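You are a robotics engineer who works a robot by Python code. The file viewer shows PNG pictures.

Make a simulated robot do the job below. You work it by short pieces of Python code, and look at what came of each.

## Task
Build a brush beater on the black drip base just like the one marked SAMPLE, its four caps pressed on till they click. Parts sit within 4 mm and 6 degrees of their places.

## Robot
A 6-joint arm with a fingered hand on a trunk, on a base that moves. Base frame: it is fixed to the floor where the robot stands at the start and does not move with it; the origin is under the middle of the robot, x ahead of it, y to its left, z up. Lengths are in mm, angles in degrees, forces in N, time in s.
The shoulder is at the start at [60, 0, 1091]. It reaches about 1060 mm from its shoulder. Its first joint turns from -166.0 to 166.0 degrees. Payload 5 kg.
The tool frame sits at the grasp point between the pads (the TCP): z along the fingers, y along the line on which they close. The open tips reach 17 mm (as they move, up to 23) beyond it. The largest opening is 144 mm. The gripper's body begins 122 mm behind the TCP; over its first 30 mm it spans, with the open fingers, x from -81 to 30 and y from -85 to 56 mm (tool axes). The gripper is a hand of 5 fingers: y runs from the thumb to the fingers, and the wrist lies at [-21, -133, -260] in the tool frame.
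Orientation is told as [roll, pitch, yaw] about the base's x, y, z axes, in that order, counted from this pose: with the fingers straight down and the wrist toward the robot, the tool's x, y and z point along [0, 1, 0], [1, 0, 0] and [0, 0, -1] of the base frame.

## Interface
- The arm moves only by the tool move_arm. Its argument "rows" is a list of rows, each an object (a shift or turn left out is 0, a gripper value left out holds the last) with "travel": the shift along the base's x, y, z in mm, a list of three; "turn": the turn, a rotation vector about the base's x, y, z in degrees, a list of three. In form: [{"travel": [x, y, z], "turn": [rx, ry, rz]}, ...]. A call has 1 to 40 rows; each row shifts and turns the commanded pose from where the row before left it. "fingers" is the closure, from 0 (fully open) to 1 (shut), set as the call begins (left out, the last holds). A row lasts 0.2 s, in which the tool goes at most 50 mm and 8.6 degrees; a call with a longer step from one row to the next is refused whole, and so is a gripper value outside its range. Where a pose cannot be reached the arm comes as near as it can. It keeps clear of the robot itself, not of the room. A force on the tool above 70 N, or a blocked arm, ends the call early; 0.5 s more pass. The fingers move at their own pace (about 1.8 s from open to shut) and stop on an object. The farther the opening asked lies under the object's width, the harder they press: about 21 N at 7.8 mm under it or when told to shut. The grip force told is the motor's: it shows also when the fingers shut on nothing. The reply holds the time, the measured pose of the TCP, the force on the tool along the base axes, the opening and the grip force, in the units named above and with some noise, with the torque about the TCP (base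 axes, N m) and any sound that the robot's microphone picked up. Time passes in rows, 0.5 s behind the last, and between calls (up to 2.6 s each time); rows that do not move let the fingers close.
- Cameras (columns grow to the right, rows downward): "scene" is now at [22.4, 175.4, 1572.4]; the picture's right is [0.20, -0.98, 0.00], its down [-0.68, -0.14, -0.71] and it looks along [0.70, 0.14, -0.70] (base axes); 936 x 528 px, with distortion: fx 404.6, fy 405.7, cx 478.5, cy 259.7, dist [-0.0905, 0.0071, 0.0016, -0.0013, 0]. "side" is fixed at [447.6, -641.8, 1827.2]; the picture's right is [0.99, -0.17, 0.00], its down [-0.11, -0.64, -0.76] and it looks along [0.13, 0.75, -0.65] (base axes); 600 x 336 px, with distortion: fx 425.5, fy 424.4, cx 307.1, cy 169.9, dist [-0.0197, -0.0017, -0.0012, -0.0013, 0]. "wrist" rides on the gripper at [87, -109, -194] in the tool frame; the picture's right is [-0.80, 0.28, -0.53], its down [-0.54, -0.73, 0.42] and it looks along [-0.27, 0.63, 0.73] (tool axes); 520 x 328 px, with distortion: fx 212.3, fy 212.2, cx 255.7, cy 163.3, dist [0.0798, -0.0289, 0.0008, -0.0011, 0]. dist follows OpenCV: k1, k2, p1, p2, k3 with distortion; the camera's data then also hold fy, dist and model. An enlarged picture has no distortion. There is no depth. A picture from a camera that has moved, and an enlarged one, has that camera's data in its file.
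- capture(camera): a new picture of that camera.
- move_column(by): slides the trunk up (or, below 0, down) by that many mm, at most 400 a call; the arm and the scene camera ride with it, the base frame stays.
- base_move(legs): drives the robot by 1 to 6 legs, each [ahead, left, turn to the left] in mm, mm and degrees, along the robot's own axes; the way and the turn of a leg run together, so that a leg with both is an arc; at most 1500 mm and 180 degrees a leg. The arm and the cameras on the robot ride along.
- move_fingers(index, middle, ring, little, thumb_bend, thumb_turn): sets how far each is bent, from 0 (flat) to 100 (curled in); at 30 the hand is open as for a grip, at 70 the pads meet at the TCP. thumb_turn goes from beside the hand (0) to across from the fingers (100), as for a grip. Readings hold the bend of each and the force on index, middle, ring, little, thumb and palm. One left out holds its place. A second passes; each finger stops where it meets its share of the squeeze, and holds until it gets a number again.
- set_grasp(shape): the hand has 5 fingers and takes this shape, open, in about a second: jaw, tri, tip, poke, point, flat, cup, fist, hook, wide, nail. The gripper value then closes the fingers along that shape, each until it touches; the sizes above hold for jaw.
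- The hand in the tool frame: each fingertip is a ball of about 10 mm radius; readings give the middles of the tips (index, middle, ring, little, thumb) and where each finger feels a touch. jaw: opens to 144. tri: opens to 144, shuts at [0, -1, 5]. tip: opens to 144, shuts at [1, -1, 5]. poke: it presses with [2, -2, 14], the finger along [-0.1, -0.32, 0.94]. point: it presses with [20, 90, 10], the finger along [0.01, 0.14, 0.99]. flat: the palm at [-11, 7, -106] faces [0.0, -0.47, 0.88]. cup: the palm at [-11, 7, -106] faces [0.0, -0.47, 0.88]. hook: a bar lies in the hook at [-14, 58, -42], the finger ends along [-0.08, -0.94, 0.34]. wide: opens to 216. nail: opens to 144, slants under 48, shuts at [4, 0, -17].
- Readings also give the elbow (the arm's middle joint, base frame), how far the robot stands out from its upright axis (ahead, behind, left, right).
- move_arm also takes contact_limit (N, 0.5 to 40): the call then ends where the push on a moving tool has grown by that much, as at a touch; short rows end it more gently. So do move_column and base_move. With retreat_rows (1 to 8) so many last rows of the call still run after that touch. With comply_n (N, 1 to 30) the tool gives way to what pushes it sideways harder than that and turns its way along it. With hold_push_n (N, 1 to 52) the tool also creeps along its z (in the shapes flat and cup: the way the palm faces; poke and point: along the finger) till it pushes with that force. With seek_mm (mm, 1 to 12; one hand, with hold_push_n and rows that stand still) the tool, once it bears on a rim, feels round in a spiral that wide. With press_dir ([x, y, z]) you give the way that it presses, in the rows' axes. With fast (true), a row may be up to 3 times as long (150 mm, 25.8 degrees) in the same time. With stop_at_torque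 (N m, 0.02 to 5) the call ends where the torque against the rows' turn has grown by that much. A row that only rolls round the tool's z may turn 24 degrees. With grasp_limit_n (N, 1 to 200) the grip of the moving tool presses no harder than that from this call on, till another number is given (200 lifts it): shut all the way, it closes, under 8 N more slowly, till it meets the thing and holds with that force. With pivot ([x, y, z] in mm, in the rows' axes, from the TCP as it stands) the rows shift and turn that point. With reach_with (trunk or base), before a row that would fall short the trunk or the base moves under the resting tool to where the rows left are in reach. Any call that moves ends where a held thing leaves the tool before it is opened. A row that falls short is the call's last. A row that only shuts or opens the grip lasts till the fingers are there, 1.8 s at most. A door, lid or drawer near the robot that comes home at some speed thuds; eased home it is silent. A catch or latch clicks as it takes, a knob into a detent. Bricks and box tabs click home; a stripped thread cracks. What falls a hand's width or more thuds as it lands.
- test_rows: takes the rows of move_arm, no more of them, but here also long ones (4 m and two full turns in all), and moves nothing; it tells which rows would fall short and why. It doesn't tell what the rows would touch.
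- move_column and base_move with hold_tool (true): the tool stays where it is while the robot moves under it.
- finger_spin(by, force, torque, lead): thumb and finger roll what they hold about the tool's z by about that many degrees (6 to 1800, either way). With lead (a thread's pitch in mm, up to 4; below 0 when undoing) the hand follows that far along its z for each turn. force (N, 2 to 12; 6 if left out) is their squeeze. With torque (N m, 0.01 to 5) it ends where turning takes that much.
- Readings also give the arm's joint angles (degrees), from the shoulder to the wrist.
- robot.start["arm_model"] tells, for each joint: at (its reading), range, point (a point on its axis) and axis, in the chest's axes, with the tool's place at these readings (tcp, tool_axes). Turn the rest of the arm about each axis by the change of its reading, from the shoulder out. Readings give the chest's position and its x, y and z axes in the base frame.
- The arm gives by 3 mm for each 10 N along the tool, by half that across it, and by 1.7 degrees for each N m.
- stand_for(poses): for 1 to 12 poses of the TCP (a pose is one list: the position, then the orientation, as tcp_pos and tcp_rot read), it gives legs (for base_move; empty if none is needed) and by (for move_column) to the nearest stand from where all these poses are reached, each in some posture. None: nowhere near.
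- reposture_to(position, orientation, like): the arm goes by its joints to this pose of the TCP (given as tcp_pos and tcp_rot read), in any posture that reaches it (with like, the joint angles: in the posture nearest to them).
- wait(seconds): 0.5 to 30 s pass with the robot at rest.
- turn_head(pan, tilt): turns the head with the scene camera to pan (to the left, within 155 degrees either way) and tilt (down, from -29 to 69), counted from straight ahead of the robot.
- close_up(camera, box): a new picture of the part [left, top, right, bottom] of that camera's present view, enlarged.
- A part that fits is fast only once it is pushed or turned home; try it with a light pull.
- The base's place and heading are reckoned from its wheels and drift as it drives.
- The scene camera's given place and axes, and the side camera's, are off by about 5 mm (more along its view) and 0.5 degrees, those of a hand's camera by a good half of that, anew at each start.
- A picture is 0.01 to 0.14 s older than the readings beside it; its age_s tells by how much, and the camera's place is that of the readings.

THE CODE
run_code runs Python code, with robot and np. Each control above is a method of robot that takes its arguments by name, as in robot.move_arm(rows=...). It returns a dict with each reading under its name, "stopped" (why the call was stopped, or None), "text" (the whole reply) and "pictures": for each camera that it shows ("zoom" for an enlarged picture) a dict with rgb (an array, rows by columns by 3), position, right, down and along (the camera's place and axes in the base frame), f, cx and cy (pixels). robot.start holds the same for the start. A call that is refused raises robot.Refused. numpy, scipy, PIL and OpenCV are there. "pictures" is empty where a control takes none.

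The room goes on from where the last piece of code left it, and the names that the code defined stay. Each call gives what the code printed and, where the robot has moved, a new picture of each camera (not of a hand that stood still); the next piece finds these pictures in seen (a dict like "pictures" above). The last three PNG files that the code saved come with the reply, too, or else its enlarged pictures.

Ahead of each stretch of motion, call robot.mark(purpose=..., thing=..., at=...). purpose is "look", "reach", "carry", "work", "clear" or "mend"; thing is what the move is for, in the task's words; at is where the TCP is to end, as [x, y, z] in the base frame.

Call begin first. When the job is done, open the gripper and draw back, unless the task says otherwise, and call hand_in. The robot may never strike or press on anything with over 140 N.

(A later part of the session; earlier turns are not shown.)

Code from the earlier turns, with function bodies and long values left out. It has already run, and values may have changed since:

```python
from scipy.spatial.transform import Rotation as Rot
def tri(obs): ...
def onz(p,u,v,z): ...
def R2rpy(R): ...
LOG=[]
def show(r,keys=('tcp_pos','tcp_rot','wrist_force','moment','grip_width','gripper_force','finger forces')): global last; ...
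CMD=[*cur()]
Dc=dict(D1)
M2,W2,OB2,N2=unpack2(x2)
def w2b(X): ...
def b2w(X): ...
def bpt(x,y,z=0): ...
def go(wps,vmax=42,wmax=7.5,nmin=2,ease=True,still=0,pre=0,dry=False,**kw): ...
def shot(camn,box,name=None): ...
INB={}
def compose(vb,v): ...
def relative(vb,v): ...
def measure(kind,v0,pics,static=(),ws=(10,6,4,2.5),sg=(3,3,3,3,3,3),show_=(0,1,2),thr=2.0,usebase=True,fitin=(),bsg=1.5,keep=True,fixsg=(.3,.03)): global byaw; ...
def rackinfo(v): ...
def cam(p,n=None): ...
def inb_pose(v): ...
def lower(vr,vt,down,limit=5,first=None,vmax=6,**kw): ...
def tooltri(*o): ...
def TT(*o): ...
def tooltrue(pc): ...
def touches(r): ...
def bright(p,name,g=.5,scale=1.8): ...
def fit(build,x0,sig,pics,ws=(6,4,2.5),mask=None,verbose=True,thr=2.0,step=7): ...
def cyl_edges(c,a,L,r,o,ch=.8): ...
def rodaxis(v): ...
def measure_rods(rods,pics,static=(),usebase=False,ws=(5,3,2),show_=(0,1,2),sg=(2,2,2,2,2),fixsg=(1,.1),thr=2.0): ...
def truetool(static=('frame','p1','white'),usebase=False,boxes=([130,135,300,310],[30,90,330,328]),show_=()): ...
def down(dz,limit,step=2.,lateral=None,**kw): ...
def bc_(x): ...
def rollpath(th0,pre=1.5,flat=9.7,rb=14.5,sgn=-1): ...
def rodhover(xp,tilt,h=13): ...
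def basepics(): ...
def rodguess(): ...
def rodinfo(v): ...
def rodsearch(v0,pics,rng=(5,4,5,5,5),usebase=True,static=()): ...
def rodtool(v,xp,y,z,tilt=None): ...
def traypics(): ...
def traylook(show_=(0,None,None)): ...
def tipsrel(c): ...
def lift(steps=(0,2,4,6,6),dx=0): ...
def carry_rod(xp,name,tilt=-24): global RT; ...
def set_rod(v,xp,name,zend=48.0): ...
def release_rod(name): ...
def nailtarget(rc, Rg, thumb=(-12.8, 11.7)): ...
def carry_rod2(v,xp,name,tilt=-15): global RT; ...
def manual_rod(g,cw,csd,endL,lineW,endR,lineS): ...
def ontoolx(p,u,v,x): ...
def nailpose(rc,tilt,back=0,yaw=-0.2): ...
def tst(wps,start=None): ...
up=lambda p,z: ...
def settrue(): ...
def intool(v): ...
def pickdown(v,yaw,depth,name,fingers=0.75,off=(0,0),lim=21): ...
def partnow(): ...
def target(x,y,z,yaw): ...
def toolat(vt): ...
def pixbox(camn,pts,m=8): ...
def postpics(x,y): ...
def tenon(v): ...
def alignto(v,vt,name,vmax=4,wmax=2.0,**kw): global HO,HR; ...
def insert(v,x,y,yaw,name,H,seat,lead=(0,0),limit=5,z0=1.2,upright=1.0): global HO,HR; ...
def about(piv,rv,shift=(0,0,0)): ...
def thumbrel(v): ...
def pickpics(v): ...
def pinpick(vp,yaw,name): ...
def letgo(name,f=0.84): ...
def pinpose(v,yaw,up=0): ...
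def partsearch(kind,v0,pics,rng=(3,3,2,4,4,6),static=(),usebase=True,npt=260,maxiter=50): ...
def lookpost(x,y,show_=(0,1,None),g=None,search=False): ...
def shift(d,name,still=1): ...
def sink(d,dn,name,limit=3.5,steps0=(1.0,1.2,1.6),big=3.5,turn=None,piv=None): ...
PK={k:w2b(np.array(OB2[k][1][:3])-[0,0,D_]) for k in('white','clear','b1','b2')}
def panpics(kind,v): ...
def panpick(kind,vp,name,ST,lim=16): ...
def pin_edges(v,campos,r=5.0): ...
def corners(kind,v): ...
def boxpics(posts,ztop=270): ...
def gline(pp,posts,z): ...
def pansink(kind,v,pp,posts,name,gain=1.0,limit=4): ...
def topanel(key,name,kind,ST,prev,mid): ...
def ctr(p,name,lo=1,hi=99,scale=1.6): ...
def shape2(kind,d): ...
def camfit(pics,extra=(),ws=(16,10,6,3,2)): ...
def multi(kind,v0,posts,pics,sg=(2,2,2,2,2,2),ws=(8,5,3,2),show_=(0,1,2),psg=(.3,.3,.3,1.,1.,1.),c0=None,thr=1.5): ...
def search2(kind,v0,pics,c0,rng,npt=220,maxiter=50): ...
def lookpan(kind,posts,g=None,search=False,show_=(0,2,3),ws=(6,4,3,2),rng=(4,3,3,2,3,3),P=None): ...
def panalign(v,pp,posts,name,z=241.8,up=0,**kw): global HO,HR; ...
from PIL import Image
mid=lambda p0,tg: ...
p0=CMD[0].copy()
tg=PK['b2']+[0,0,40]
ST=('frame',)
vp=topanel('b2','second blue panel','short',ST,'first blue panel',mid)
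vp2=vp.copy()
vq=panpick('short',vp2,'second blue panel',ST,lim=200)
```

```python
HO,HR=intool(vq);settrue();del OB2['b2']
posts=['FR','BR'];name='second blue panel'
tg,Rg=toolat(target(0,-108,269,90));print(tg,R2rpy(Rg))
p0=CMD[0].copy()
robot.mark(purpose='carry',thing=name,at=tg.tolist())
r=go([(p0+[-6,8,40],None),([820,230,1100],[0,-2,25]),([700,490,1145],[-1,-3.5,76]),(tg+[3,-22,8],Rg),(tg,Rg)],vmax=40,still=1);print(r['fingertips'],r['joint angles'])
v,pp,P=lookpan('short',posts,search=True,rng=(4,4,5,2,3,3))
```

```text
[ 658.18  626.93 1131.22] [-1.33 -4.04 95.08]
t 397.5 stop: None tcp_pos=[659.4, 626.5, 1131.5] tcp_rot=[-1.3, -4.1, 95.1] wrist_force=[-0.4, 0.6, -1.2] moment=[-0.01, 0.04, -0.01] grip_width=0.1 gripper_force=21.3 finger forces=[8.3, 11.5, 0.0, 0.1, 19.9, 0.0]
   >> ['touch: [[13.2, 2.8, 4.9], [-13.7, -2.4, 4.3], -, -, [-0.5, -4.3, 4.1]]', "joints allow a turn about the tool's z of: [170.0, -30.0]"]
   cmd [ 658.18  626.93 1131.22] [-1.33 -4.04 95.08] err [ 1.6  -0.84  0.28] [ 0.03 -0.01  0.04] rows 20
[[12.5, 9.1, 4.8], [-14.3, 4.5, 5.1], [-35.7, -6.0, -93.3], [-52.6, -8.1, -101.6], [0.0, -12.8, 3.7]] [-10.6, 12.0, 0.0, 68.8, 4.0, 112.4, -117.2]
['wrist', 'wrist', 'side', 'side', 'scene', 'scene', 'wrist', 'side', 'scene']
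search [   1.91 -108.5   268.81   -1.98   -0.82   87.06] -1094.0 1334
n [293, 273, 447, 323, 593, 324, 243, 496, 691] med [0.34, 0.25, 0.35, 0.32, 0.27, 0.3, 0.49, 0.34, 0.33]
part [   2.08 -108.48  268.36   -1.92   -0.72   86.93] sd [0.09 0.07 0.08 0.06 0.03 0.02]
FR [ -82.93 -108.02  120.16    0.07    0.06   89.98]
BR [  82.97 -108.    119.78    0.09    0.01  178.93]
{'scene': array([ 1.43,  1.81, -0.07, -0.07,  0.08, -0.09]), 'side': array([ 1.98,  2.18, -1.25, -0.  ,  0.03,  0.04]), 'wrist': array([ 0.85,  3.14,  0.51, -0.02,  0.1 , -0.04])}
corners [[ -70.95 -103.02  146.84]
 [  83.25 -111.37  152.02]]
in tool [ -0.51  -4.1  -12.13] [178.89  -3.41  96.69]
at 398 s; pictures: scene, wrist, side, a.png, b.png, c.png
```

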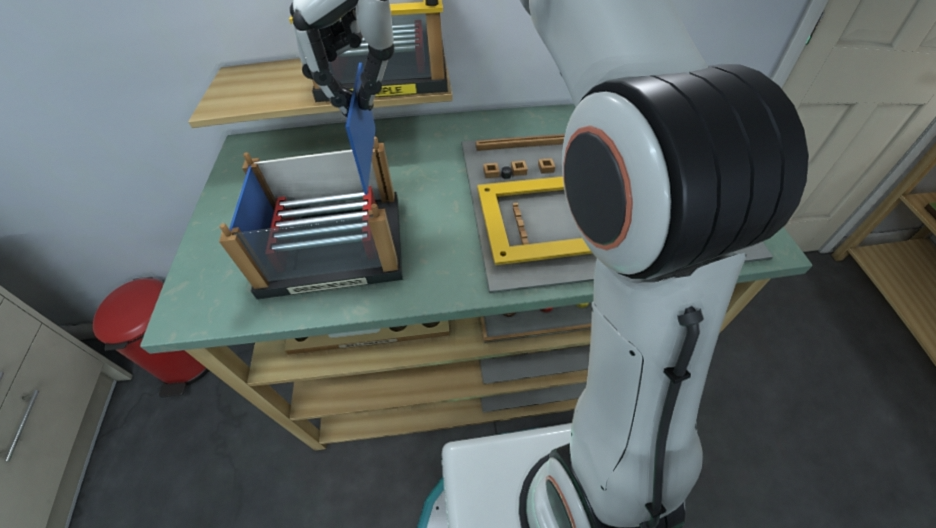

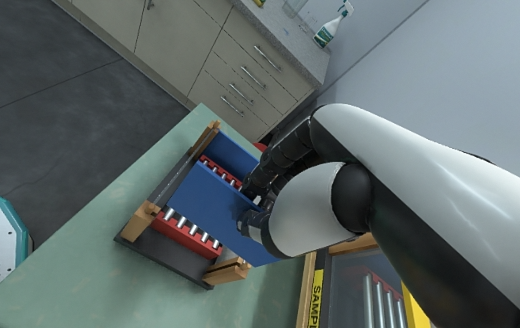

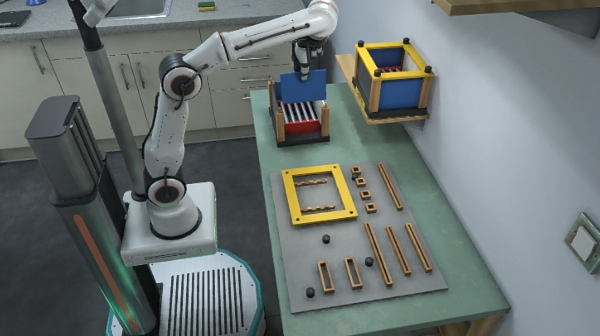

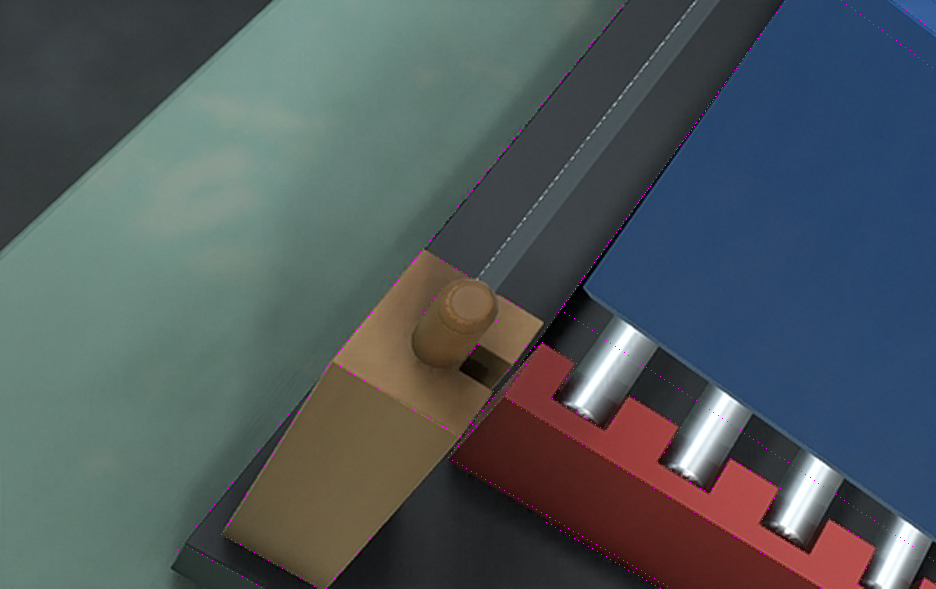

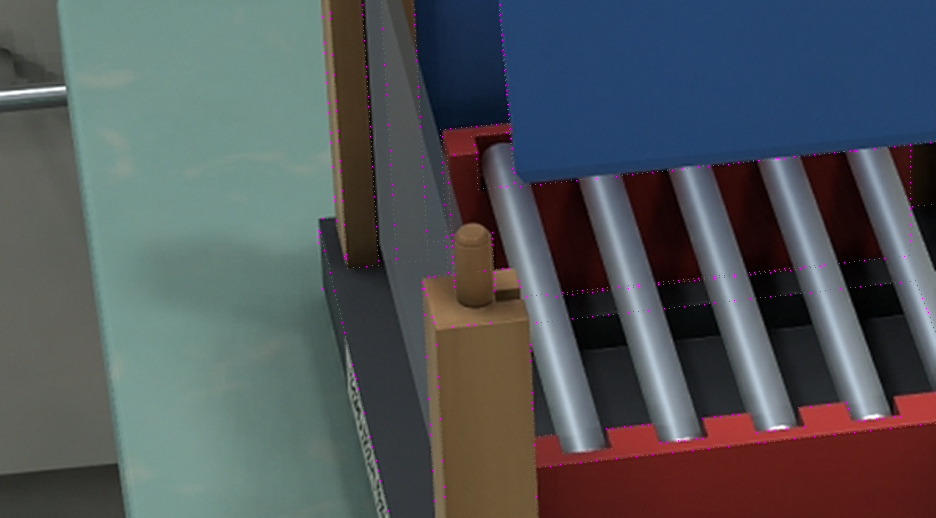

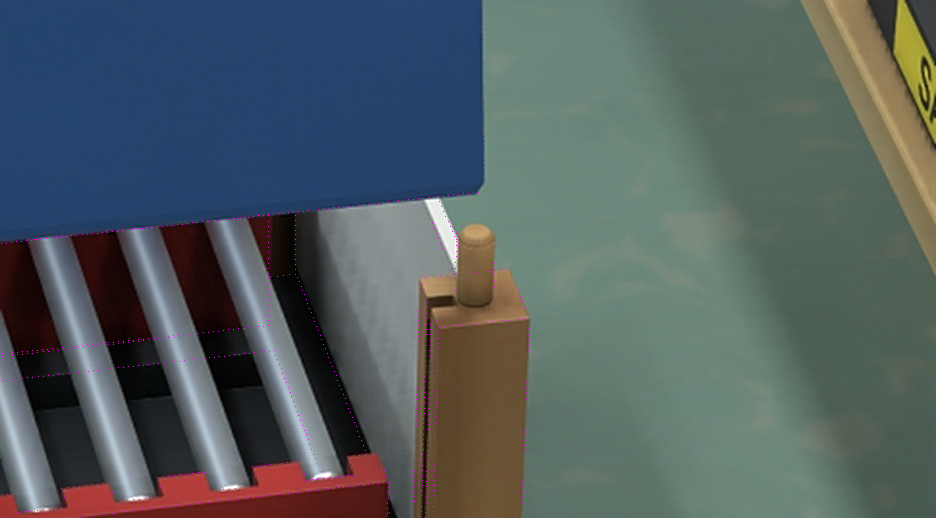

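```python
r=panalign(v,pp,posts,name,z=243.5,up=2)
v,pp,P=lookpan('short',posts,search=True)
```

```text
t 399.5 stop: None tcp_pos=[657.4, 625.9, 1106.6] tcp_rot=[0.6, -3.4, 97.9] wrist_force=[-0.6, 0.4, -0.9] moment=[0.01, 0.03, -0.02] grip_width=0.1 gripper_force=21.2 finger forces=[8.3, 11.5, 0.1, 0.0, 19.7, 0.0]
   >> ['touch: [[13.2, 2.3, 5.5], [-13.9, -1.4, 5.5], -, -, [-1.5, -3.7, 5.2]]', "joints allow a turn about the tool's z of: [180.0, -30.0]"]
   cmd [ 656.56  628.78 1106.91] [ 0.71 -3.52 98.06] err [ 0.62 -2.59  0.02] [-0.08 -0.06 -0.13] rows 9
[12.5, 9.1, 4.8] [0.0, -12.8, 3.7]
['wrist', 'wrist', 'side', 'side', 'scene', 'scene', 'wrist', 'side', 'scene']
search [   0.38 -106.49  242.85   -0.19   -0.02   88.59] -1267.8 1286
n [325, 273, 410, 244, 636, 405, 245, 477, 698] med [0.18, 0.19, 0.34, 0.27, 0.31, 0.45, 0.5, 0.36, 0.32]
part [   0.03 -106.78  243.93   -0.54   -0.1    88.54] sd [0.08 0.07 0.1  0.05 0.03 0.03]
FR [ -82.92 -108.03  120.18   -0.      0.08   90.02]
BR [  83.03 -108.    119.8     0.1    -0.04  178.92]
{'scene': array([ 1.43,  1.7 ,  0.08, -0.08,  0.09, -0.08]), 'side': array([ 2.04,  1.92, -1.53,  0.01,  0.03,  0.04]), 'wrist': array([ 1.26,  1.88, -0.51, -0.03, -0.06, -0.02])}
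corners [[ -76.08 -104.62  124.21]
 [  78.37 -108.57  125.66]]
in tool [ -0.36  -2.06 -12.55] [178.34  -3.19  98.05]
at 400 s; pictures: scene, wrist, side, a.png, b.png, c.png
```

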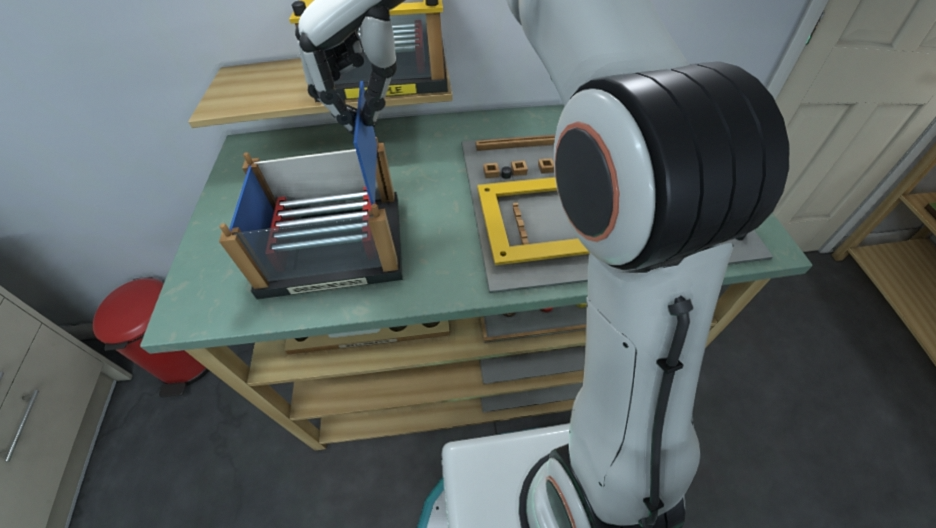

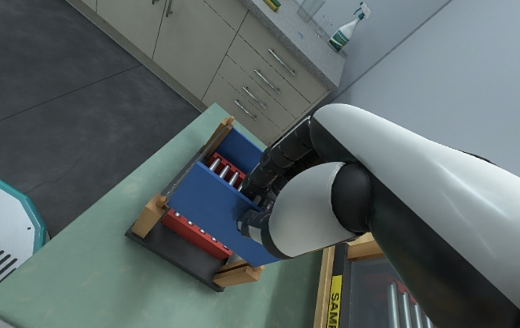

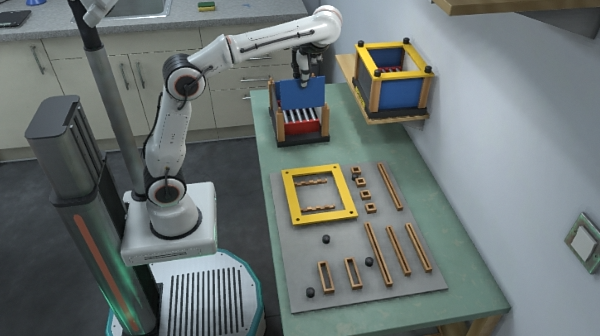

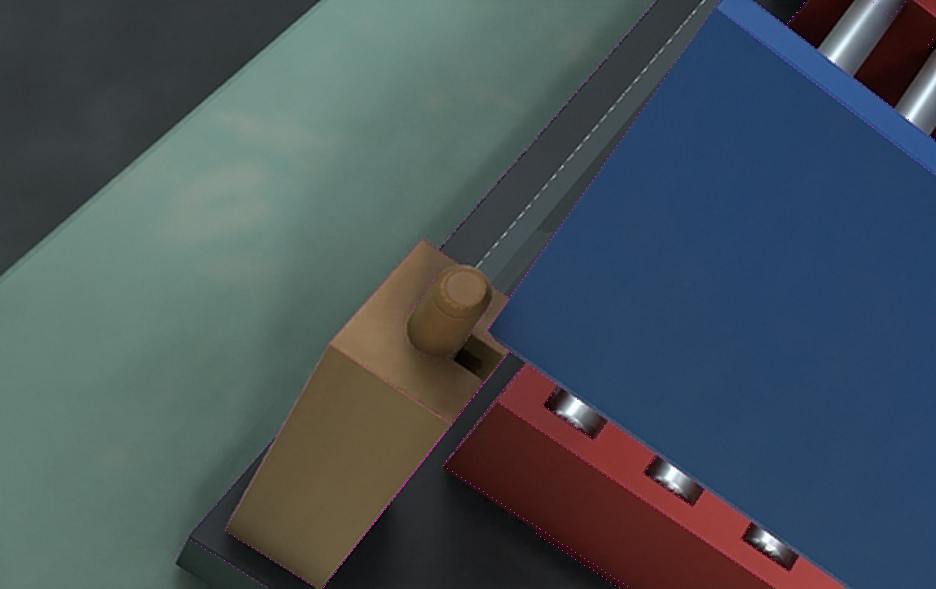

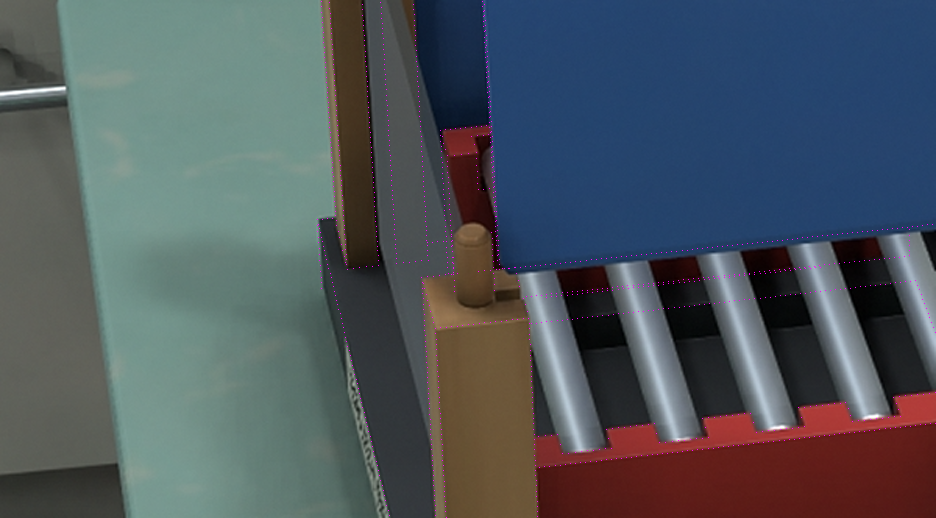

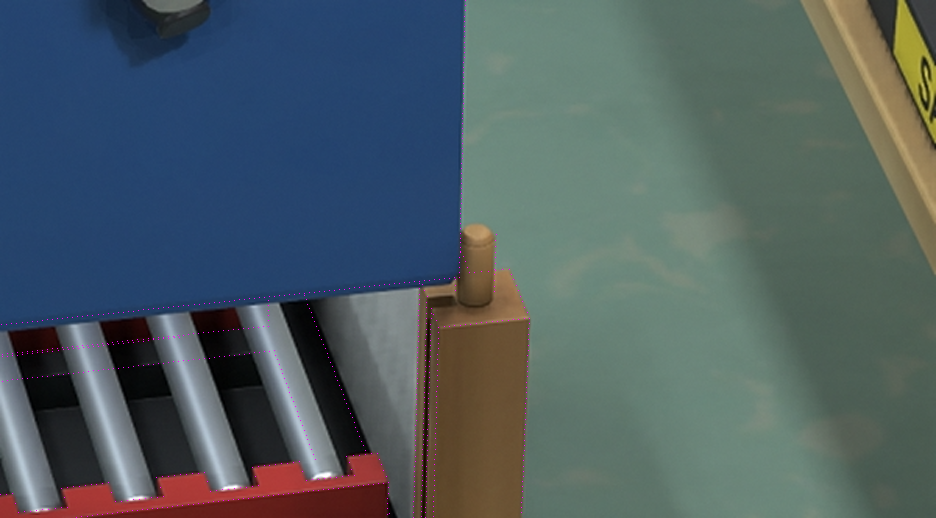

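```python
HO,HR=intool(v);settrue()
w2=toolat(gline(pp,posts,241.3));print(w2[0]-CMD[0],np.degrees(Rot.from_matrix(w2[1]@CMD[1].T).as_rotvec()))
robot.mark(purpose='carry',thing=name,at=w2[0].tolist())
r=go([w2],vmax=2.5,wmax=1.0,ease=False,still=1,contact_limit=3);print(r['fingertips'])
v,pp,P=lookpan('short',posts,search=True,rng=(3,3,3,2,2,3))
```

```text
[-0.12 -1.29 -2.63] [-0.11  0.54  1.47]
t 400.4 stop: None tcp_pos=[657.1, 624.5, 1106.2] tcp_rot=[1.2, -3.6, 99.4] wrist_force=[-0.4, -0.1, -0.7] moment=[-0.02, 0.0, 0.01] grip_width=0.1 gripper_force=21.4 finger forces=[7.5, 13.1, 0.1, 0.1, 20.6, 0.0]
   >> ['touch: [[13.5, 1.2, 5.4], [-12.1, -1.3, 3.4], -, -, [-0.7, -4.4, 3.8]]', "joints allow a turn about the tool's z of: [180.0, -30.0]"]
   cmd [ 656.86  626.75 1104.16] [ 1.2  -3.39 99.39] err [ 0.47 -2.07  1.16] [0.16 0.01 0.04] rows 3
[[12.5, 9.1, 4.8], [-13.1, 5.8, 4.9], [-35.7, -6.0, -93.3], [-52.6, -8.1, -101.6], [0.0, -12.8, 3.7]]
['wrist', 'wrist', 'side', 'side', 'scene', 'scene', 'wrist', 'side', 'scene']
search [  -0.31 -107.83  240.43    0.04   -0.4    90.67] -1259.2 1271
n [331, 268, 410, 250, 643, 407, 239, 486, 706] med [0.25, 0.2, 0.35, 0.29, 0.32, 0.4, 0.49, 0.36, 0.33]
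part [  -0.57 -108.09  241.24   -0.3    -0.53   90.58] sd [0.08 0.07 0.12 0.06 0.03 0.03]
FR [ -82.95 -108.03  120.2     0.01    0.09   90.05]
BR [  83.05 -108.02  119.76    0.09   -0.07  178.89]
{'scene': array([ 1.39,  1.69, -0.01, -0.07,  0.08, -0.08]), 'side': array([ 2.03,  2.12, -1.27, -0.  ,  0.03,  0.04]), 'wrist': array([ 1.01,  1.77, -0.01,  0.04,  0.03,  0.02])}
corners [[ -77.2  -107.77  121.83]
 [  77.3  -106.21  122.65]]
in tool [  0.3   -1.79 -12.11] [178.04  -2.85  97.54]
at 400 s; pictures: scene, wrist, side, a.png, b.png, c.png
```

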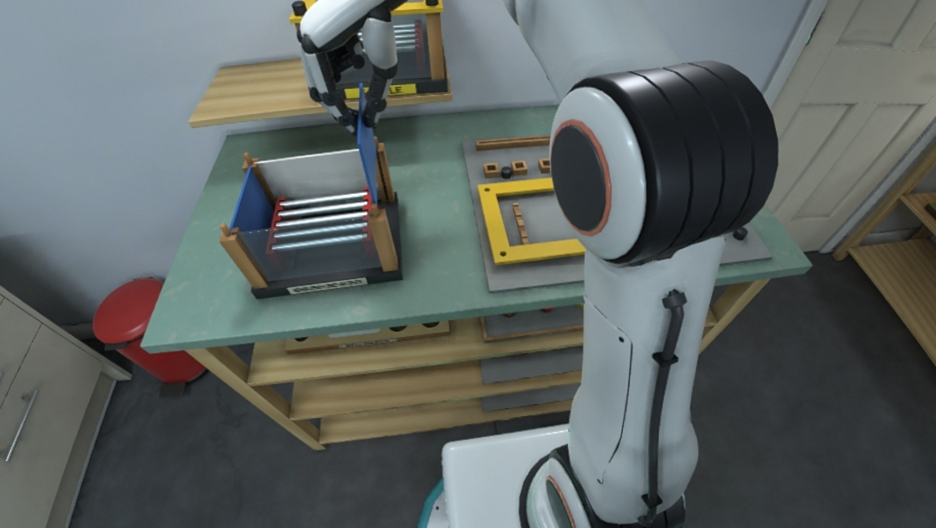

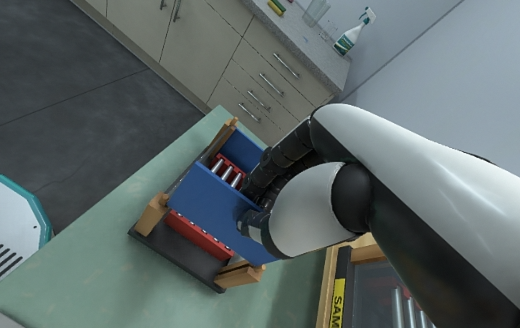

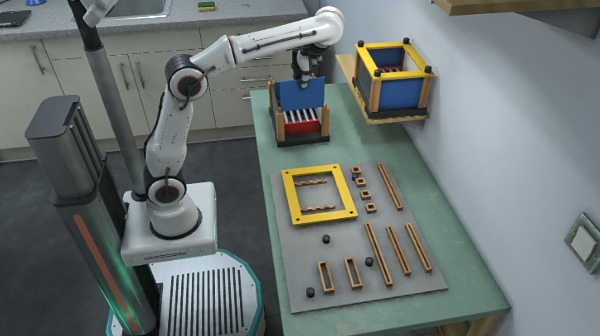

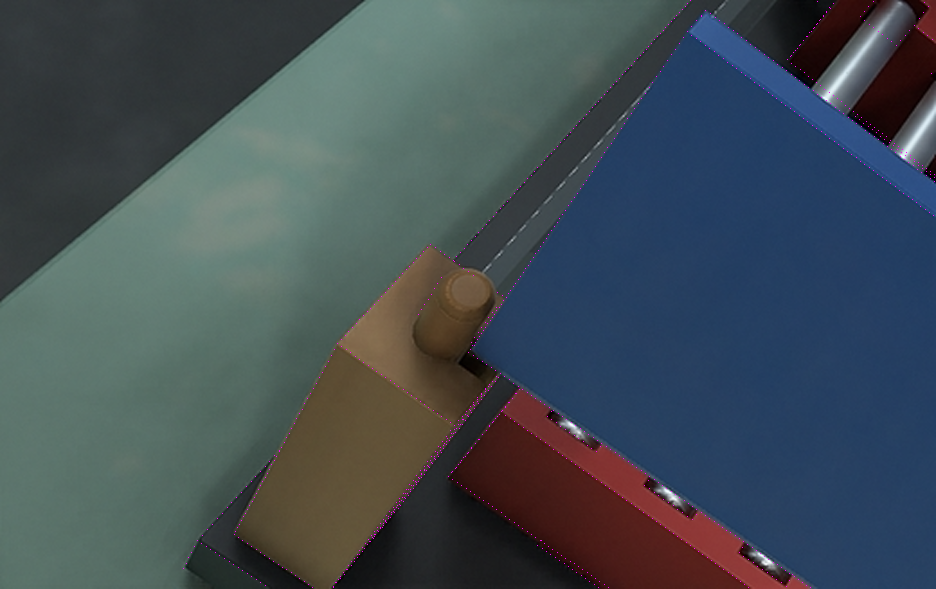

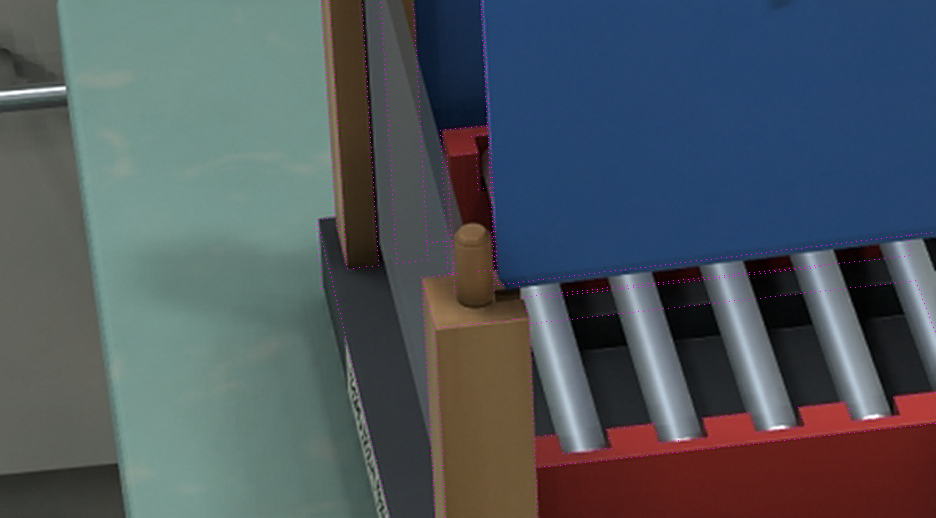

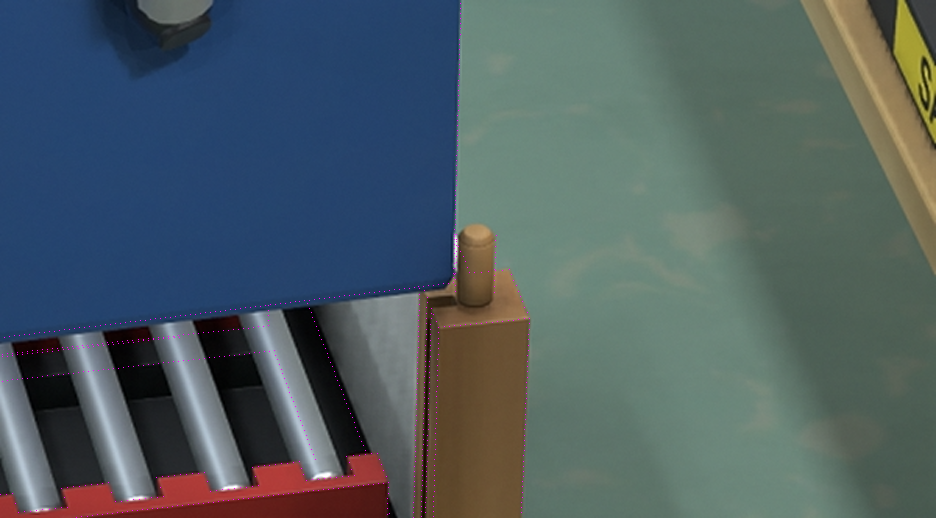

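```python
r=pansink('short',v,pp,posts,name,gain=.9)
HO,HR=intool(v)
v2,pp2,P=lookpan('short',posts,search=True,rng=(3,3,6,2,2,3))
```

```text
shift [-0.   -0.93  0.  ] turn -0.5739124687374186
t 406.9 stop: None tcp_pos=[657.6, 624.9, 981.5] tcp_rot=[1.1, -3.5, 99.0] wrist_force=[-0.1, 1.0, 0.5] moment=[0.01, 0.0, -0.01] grip_width=0.1 gripper_force=21.0 finger forces=[7.8, 13.1, 0.0, 0.1, 20.5, 0.0]
   >> ['touch: [[13.5, 1.8, 5.4], [-11.4, -2.1, 4.3], -, -, [-0.8, -3.6, 3.6]]', "joints allow a turn about the tool's z of: [210.0, -40.0]"]
sank 122.92027567896025 of 122.84240827791203 [12.5, 9.1, 4.8] [0.0, -12.8, 3.7]
['wrist', 'wrist', 'side', 'side', 'scene', 'scene', 'wrist', 'side', 'scene']
search [  -2.87 -108.84  119.35   -0.11   -0.3    89.83] -557.7 568
n [316, 22, 287, 135, 530, 84, 213, 269, 573] med [0.29, 0.33, 0.41, 0.26, 0.36, 0.26, 0.41, 0.38, 0.34]
part [  -2.97 -108.99  119.61   -0.3    -0.41   89.76] sd [0.42 0.06 0.12 0.1  0.04 0.06]
FR [ -82.93 -108.25  120.19    0.08    0.05   89.96]
BR [  82.91 -108.91  120.1    -0.24   -0.11  179.12]
{'scene': array([ 0.26,  2.46, -0.82, -0.17, -0.06, -0.08]), 'side': array([ 1.52,  2.92, -0.47, -0.05, -0.06,  0.09]), 'wrist': array([ 1.22,  2.96,  0.96, -0.09,  0.08,  0.05])}
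corners [[ -79.59 -107.82    0.21]
 [  74.91 -108.47    1.02]]
in tool [  2.85  -1.58 -12.54] [177.96  -2.86  97.85]
at 407 s; pictures: scene, wrist, side, a.png, b.png, c.png
```

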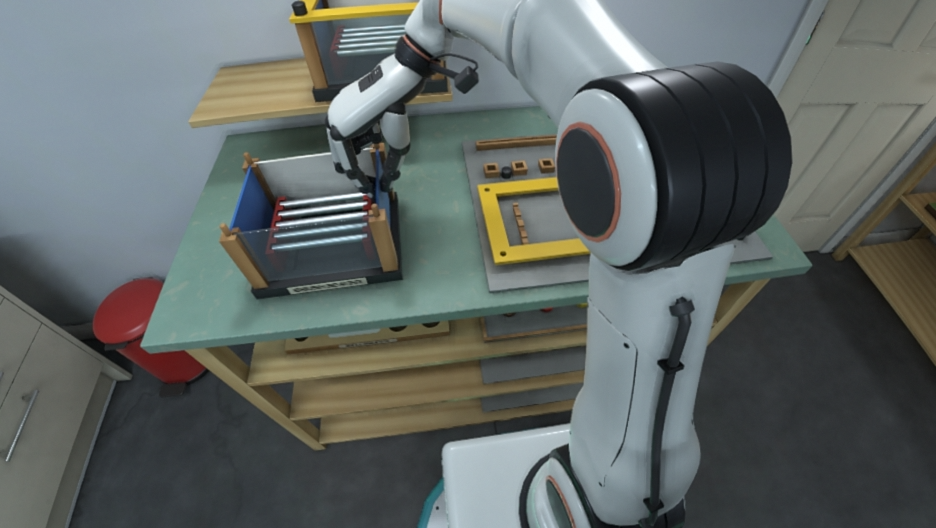

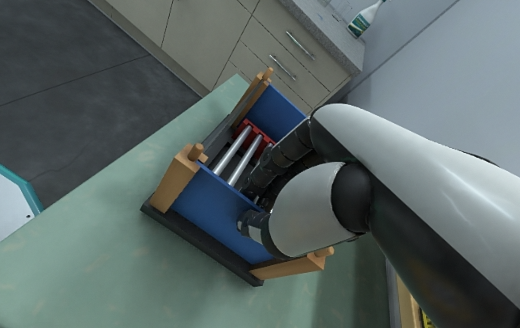

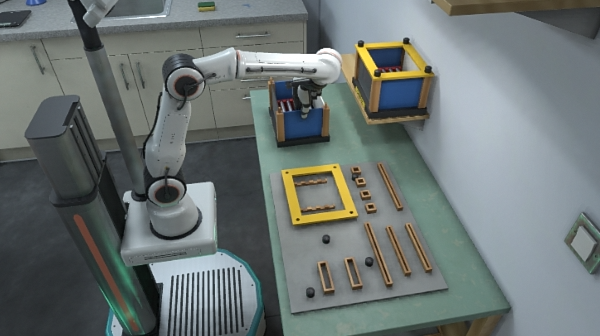

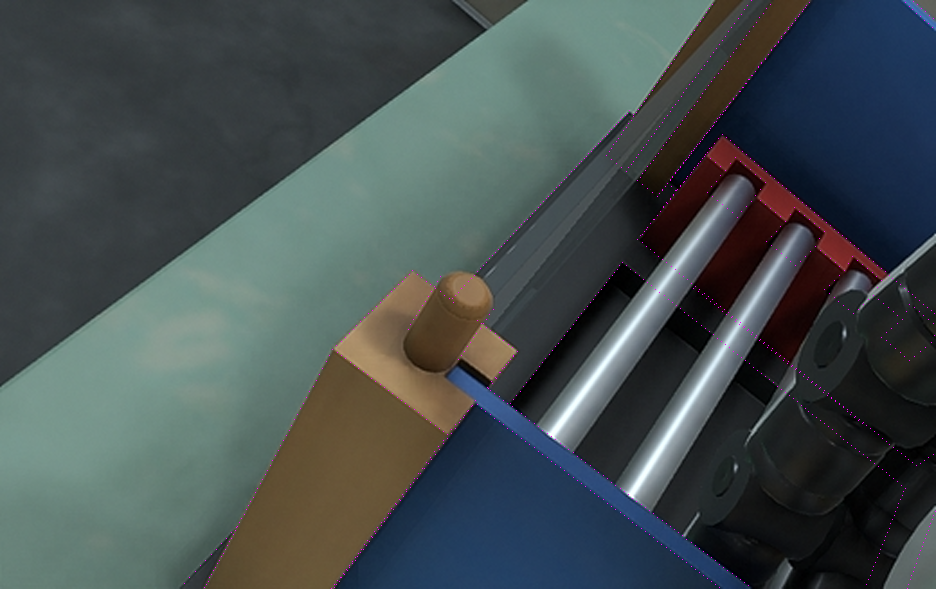

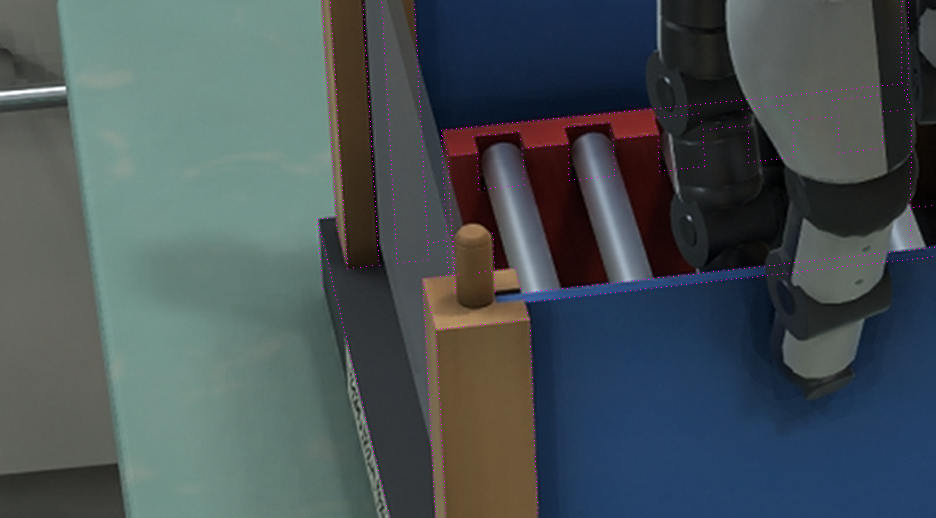

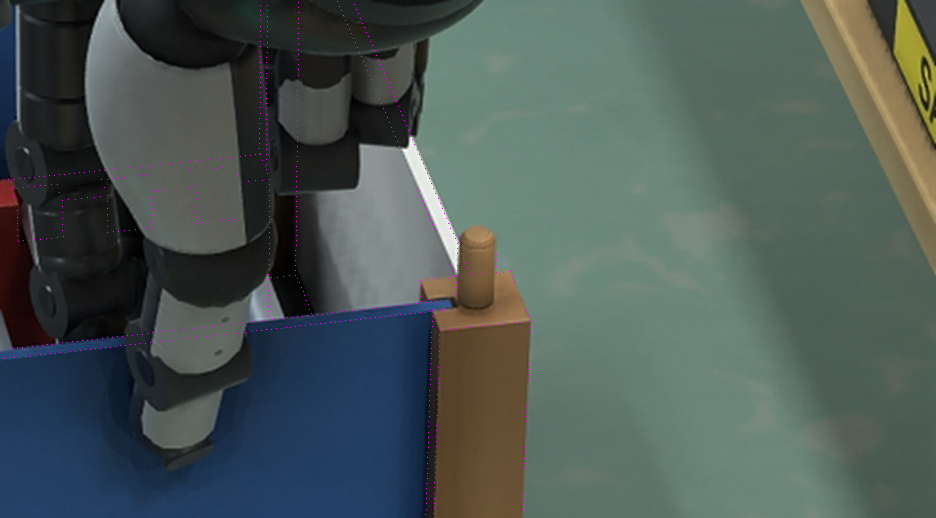

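```python
for i,r in enumerate(LOG):
    p=r.get('tcp_pos')
    if p and 520<p[0]<600 and 280<p[1]<380 and p[2]<930 and r.get('grip_width',0)>24 and r.get('gripper_force',0)>3:
        print(i,r['time_s'],p,r['tcp_rot'],r['wrist_force'],r['moment'],r['grip_width'],r['gripper_force'],r['fingertips'][0],r['fingertips'][4],[l for l in r['text'].split('\n') if l.startswith(('touch','mean'))])
print(last['text'])
print(robot.start.keys())
```

```text
92 190.2 [546.9, 321.0, 900.9] [0.0, 11.8, -0.3] [-0.4, -0.2, 0.9] [0.03, 0.03, 0.0] 46.3 3.7 [0.9, 31.0, 6.2] [-1.1, -35.1, 3.3] []
94 194.3 [544.8, 321.5, 881.0] [0.0, 8.8, -0.2] [0.9, 0.5, 0.2] [-0.02, -0.01, -0.01] 26.5 14.0 [1.8, 21.8, 5.0] [0.2, -25.3, 3.6] ['mean force: [1.39, 0.43, 0.1]', 'touch: [[1.2, 15.2, 6.5], -, -, -, [0.2, -16.7, 4.7]]']
95 196.4 [571.1, 320.7, 886.9] [0.3, 8.8, 0.0] [-0.8, -0.2, -1.5] [0.0, 0.08, 0.03] 26.4 14.1 [1.8, 21.8, 5.0] [-0.7, -23.6, 4.5] ['mean force: [0.01, -0.11, -1.04]', 'touch: [[0.6, 15.0, 5.4], -, -, -, [0.5, -16.0, 4.7]]']
96 197.4 [571.8, 322.0, 882.4] [0.3, 8.6, 0.0] [0.1, -0.1, -1.0] [-0.02, -0.05, 0.04] 26.1 13.9 [0.2, 20.9, 4.8] [0.7, -25.3, 4.1] ['touch: [[0.0, 15.3, 6.6], -, -, -, [0.0, -16.8, 3.2]]']
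time_s: 406.9
tcp_pos: [657.6, 624.9, 981.5]
tcp_rot: [1.1, -3.5, 99.0]
wrist_force: [-0.1, 1.0, 0.5]
moment: [0.01, 0.0, -0.01]
grip_width: 0.1
gripper_force: 21.0
shape: tri
bend: [70.0, 71.0, 100.0, 100.0, 69.0, 100.0]
finger forces: [7.8, 13.1, 0.0, 0.1, 20.5, 0.0]
fingertips: [[12.5, 9.1, 4.8], [-12.7, 5.3, 5.1], [-35.7, -6.0, -93.3], [-52.6, -8.1, -101.6], [0.0, -12.8, 3.7]]
touch: [[13.5, 1.8, 5.4], [-11.4, -2.1, 4.3], -, -, [-0.8, -3.6, 3.6]]
joint angles: [-10.7, 13.4, 0.0, 88.0, 11.6, 97.2, -124.8]
elbow: [303.3, 403.6, 1280.6]
joints allow a turn about the tool's z of: [210.0, -40.0]
trunk travel left (down, up): [-351.0, 239.0]
robot x, y, heading: [126.0, 381.6, 0.5]
stands out: [646.0, 319.0, 319.0, 319.0]
chest position: [125.7, 380.2, 941.6]
chest axes: [[1.0, 0.0044, -0.001], [-0.0044, 1.0, -0.0009], [0.001, 0.0009, 1.0]]
head pan, tilt: [-8.0, 52.0]
dict_keys(['stopped', 'text', 'time_s', 'tcp_pos', 'tcp_rot', 'wrist_force', 'moment', 'grip_width', 'gripper_force', 'shape', 'bend', 'finger forces', 'fingertips', 'joint angles', 'elbow', 'trunk travel left (down, up)', 'robot x, y, heading', 'stands out', 'chest position', 'chest axes', 'head pan, tilt', 'pictures', 'arm_model'])
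at 407 s; pictures: none, as the robot has not moved
```

```python
pa=shot('side',[325,155,385,220],'a.png');pb=shot('scene',[470,145,590,205],'b.png')
print(pa['rgb'].shape,pb['rgb'].shape)
```

```text
(332, 600, 3) (526, 936, 3)
at 407 s; pictures: a.png, b.png
```

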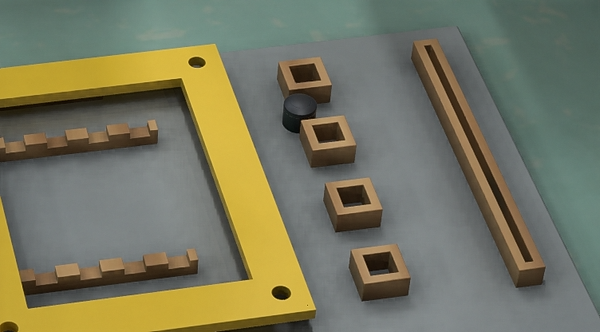

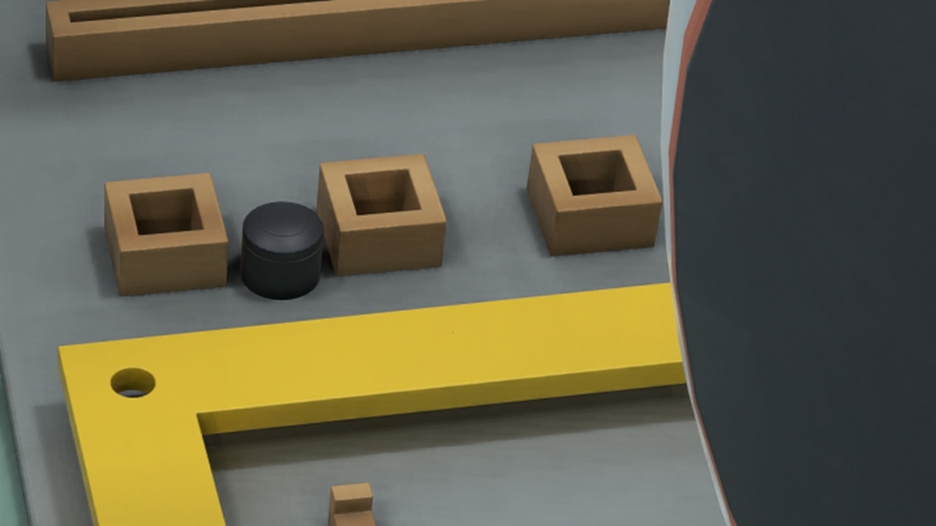

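```python
ca,cb=cam(pa),cam(pb)
print('holder1 FL top',tri([(ca,279,61),(cb,105,183)]),tri([(ca,288,88),(cb,224,232)]))
for u in [(288,88),(312,150),(336,213),(361,281),(352,250),(326,185),(302,120)]: print(onz(ca,*u,877))
for u in [(116,241),(225,231),(334,220),(446,210),(553,201),(663,190)]: print(onz(cb,*u,877))
print('frame',onz(ca,216,44,877),onz(ca,316,310,877),onz(cb,59,346,877))
fr=np.array(OB2['frame'][1]);g=w2b(fr[:3])
tst([(CMD[0]+[0,0,80],CMD[1]),([660,480,1050],[0,0,40]),(g+[0,0,60],[0,0,0]),(g+[0,0,-30],[0,0,0]),(g+[0,0,100],[0,0,0]),(w2b(bpt(0,0,130)),[0,0,1.4]),(w2b(bpt(0,0,90)),[0,0,1.4])])
```

```text
holder1 FL top (array([790.58, 426.28, 882.75]), array([8.4, 8.4])) (array([785.98, 398.27, 875.1 ]), array([0.98, 0.98]))
[784.44 395.1  877.  ]
[784.3 333.8 877. ]
[783.92 275.43 877.  ]
[783.01 216.47 877.  ]
[784.86 242.61 877.  ]
[784.5  300.84 877.  ]
[785.41 362.78 877.  ]
[785.54 428.17 877.  ]
[785.47 398.63 877.  ]
[785.81 368.84 877.  ]
[785.62 338.14 877.  ]
[785.21 308.7  877.  ]
[785.51 278.08 877.  ]
frame [747.77 447.59 877.  ] [750.07 198.24 877.  ] [746.34 449.   877.  ]
every row is in reach
at 407 s; pictures: scene, wrist, side
```

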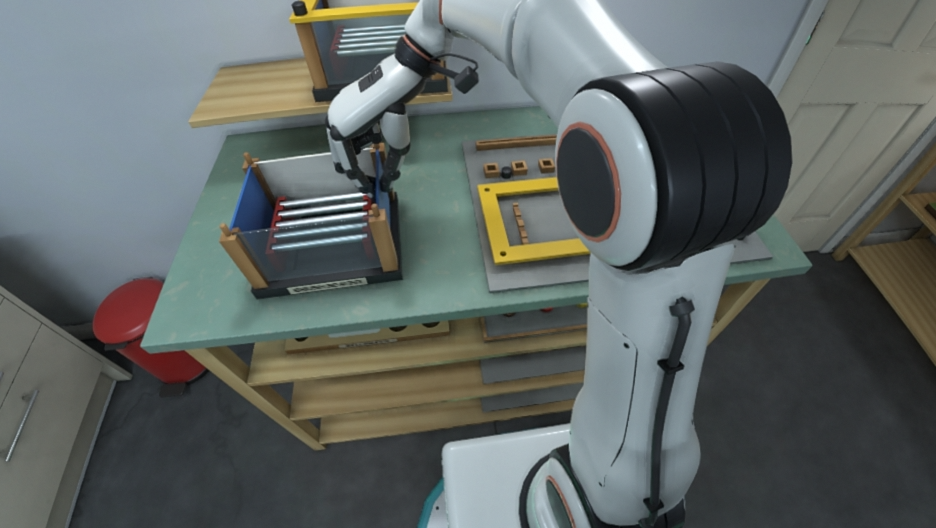

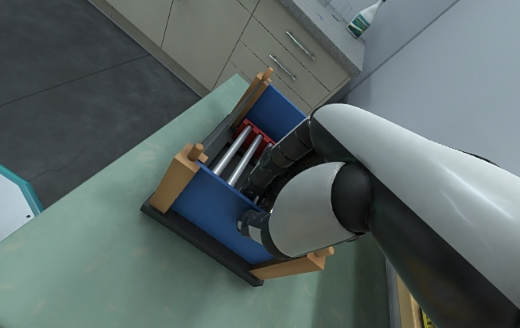

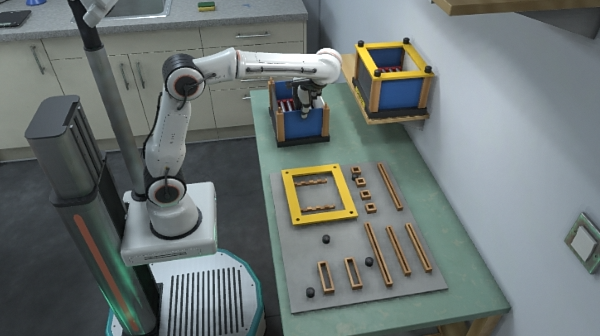

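```python
INB['right']=('short',[0,-108,119.1,0,0,90])
settrue();r=letgo('second blue panel',0.84);p0=CMD[0].copy()
tg=g+[0,4,45];name='yellow top frame'
robot.mark(purpose='reach',thing=name,at=tg.tolist())
r=go([(p0+[0,0,32],None),(p0+[0,-25,72],[1,-3,92]),([655,450,1030],[0,-1,38]),(tg+[0,14,26],[0,0,4]),(tg,[0,0,.7])],vmax=42,fingers=0.0)
r=show(robot.set_grasp(shape='wide'));print(r['fingertips'],r['bend'])
T=CMD[0];loc=[b2w(T)+[a,b,c] for a in(-140,140) for b in(-70,40) for c in(-50,130)]
pa=shot('side',pixbox('side',loc,4),'a.png');pb=shot('scene',pixbox('scene',loc,4),'b.png')
```

```text
t 408.6 stop: None tcp_pos=[657.4, 624.8, 981.5] tcp_rot=[1.1, -3.5, 99.0] wrist_force=[-0.2, 0.5, 0.2] moment=[-0.01, -0.02, 0.0] grip_width=23.5 gripper_force=0.0 finger forces=[0.0, 0.1, 0.0, 0.0, 0.1, 0.0]
   >> ['mean force: [0.51, -0.06, 0.18]', "joints allow a turn about the tool's z of: [210.0, -40.0]"]
[12.2, 20.8, 6.6] [0.1, -23.5, 4.4]
t 413.2 stop: None tcp_pos=[653.1, 324.3, 922.4] tcp_rot=[-0.2, 0.0, 0.8] wrist_force=[0.4, -0.4, 0.6] moment=[0.03, -0.01, 0.0] grip_width=136.9 gripper_force=0.0 finger forces=[0.1, 0.0, 0.0, 0.1, 0.0, 0.0]
   >> ["joints allow a turn about the tool's z of: [0.0, -110.0]"]
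   cmd [653.61 326.59 922.53] [0.  0.  0.7] err [-0.21 -2.5  -0.37] [-0.22  0.02  0.18] rows 17
t 414.1 stop: None tcp_pos=[653.5, 324.4, 922.1] tcp_rot=[-0.2, 0.0, 0.9] wrist_force=[0.0, -0.1, 0.9] moment=[0.03, -0.01, 0.03] grip_width=212.5 gripper_force=0.1 finger forces=[0.0, 0.1, 0.1, 0.0, 0.0, 0.0]
[[9.5, 116.0, -23.8], [-15.2, 112.7, -18.3], [-39.0, 108.6, -23.7], [-66.8, 103.8, -48.0], [0.8, -119.5, -21.2]] [14.0, 18.0, 18.0, 6.0, 0.0, 100.0]
at 414 s; pictures: scene, wrist, side, a.png, b.png
```

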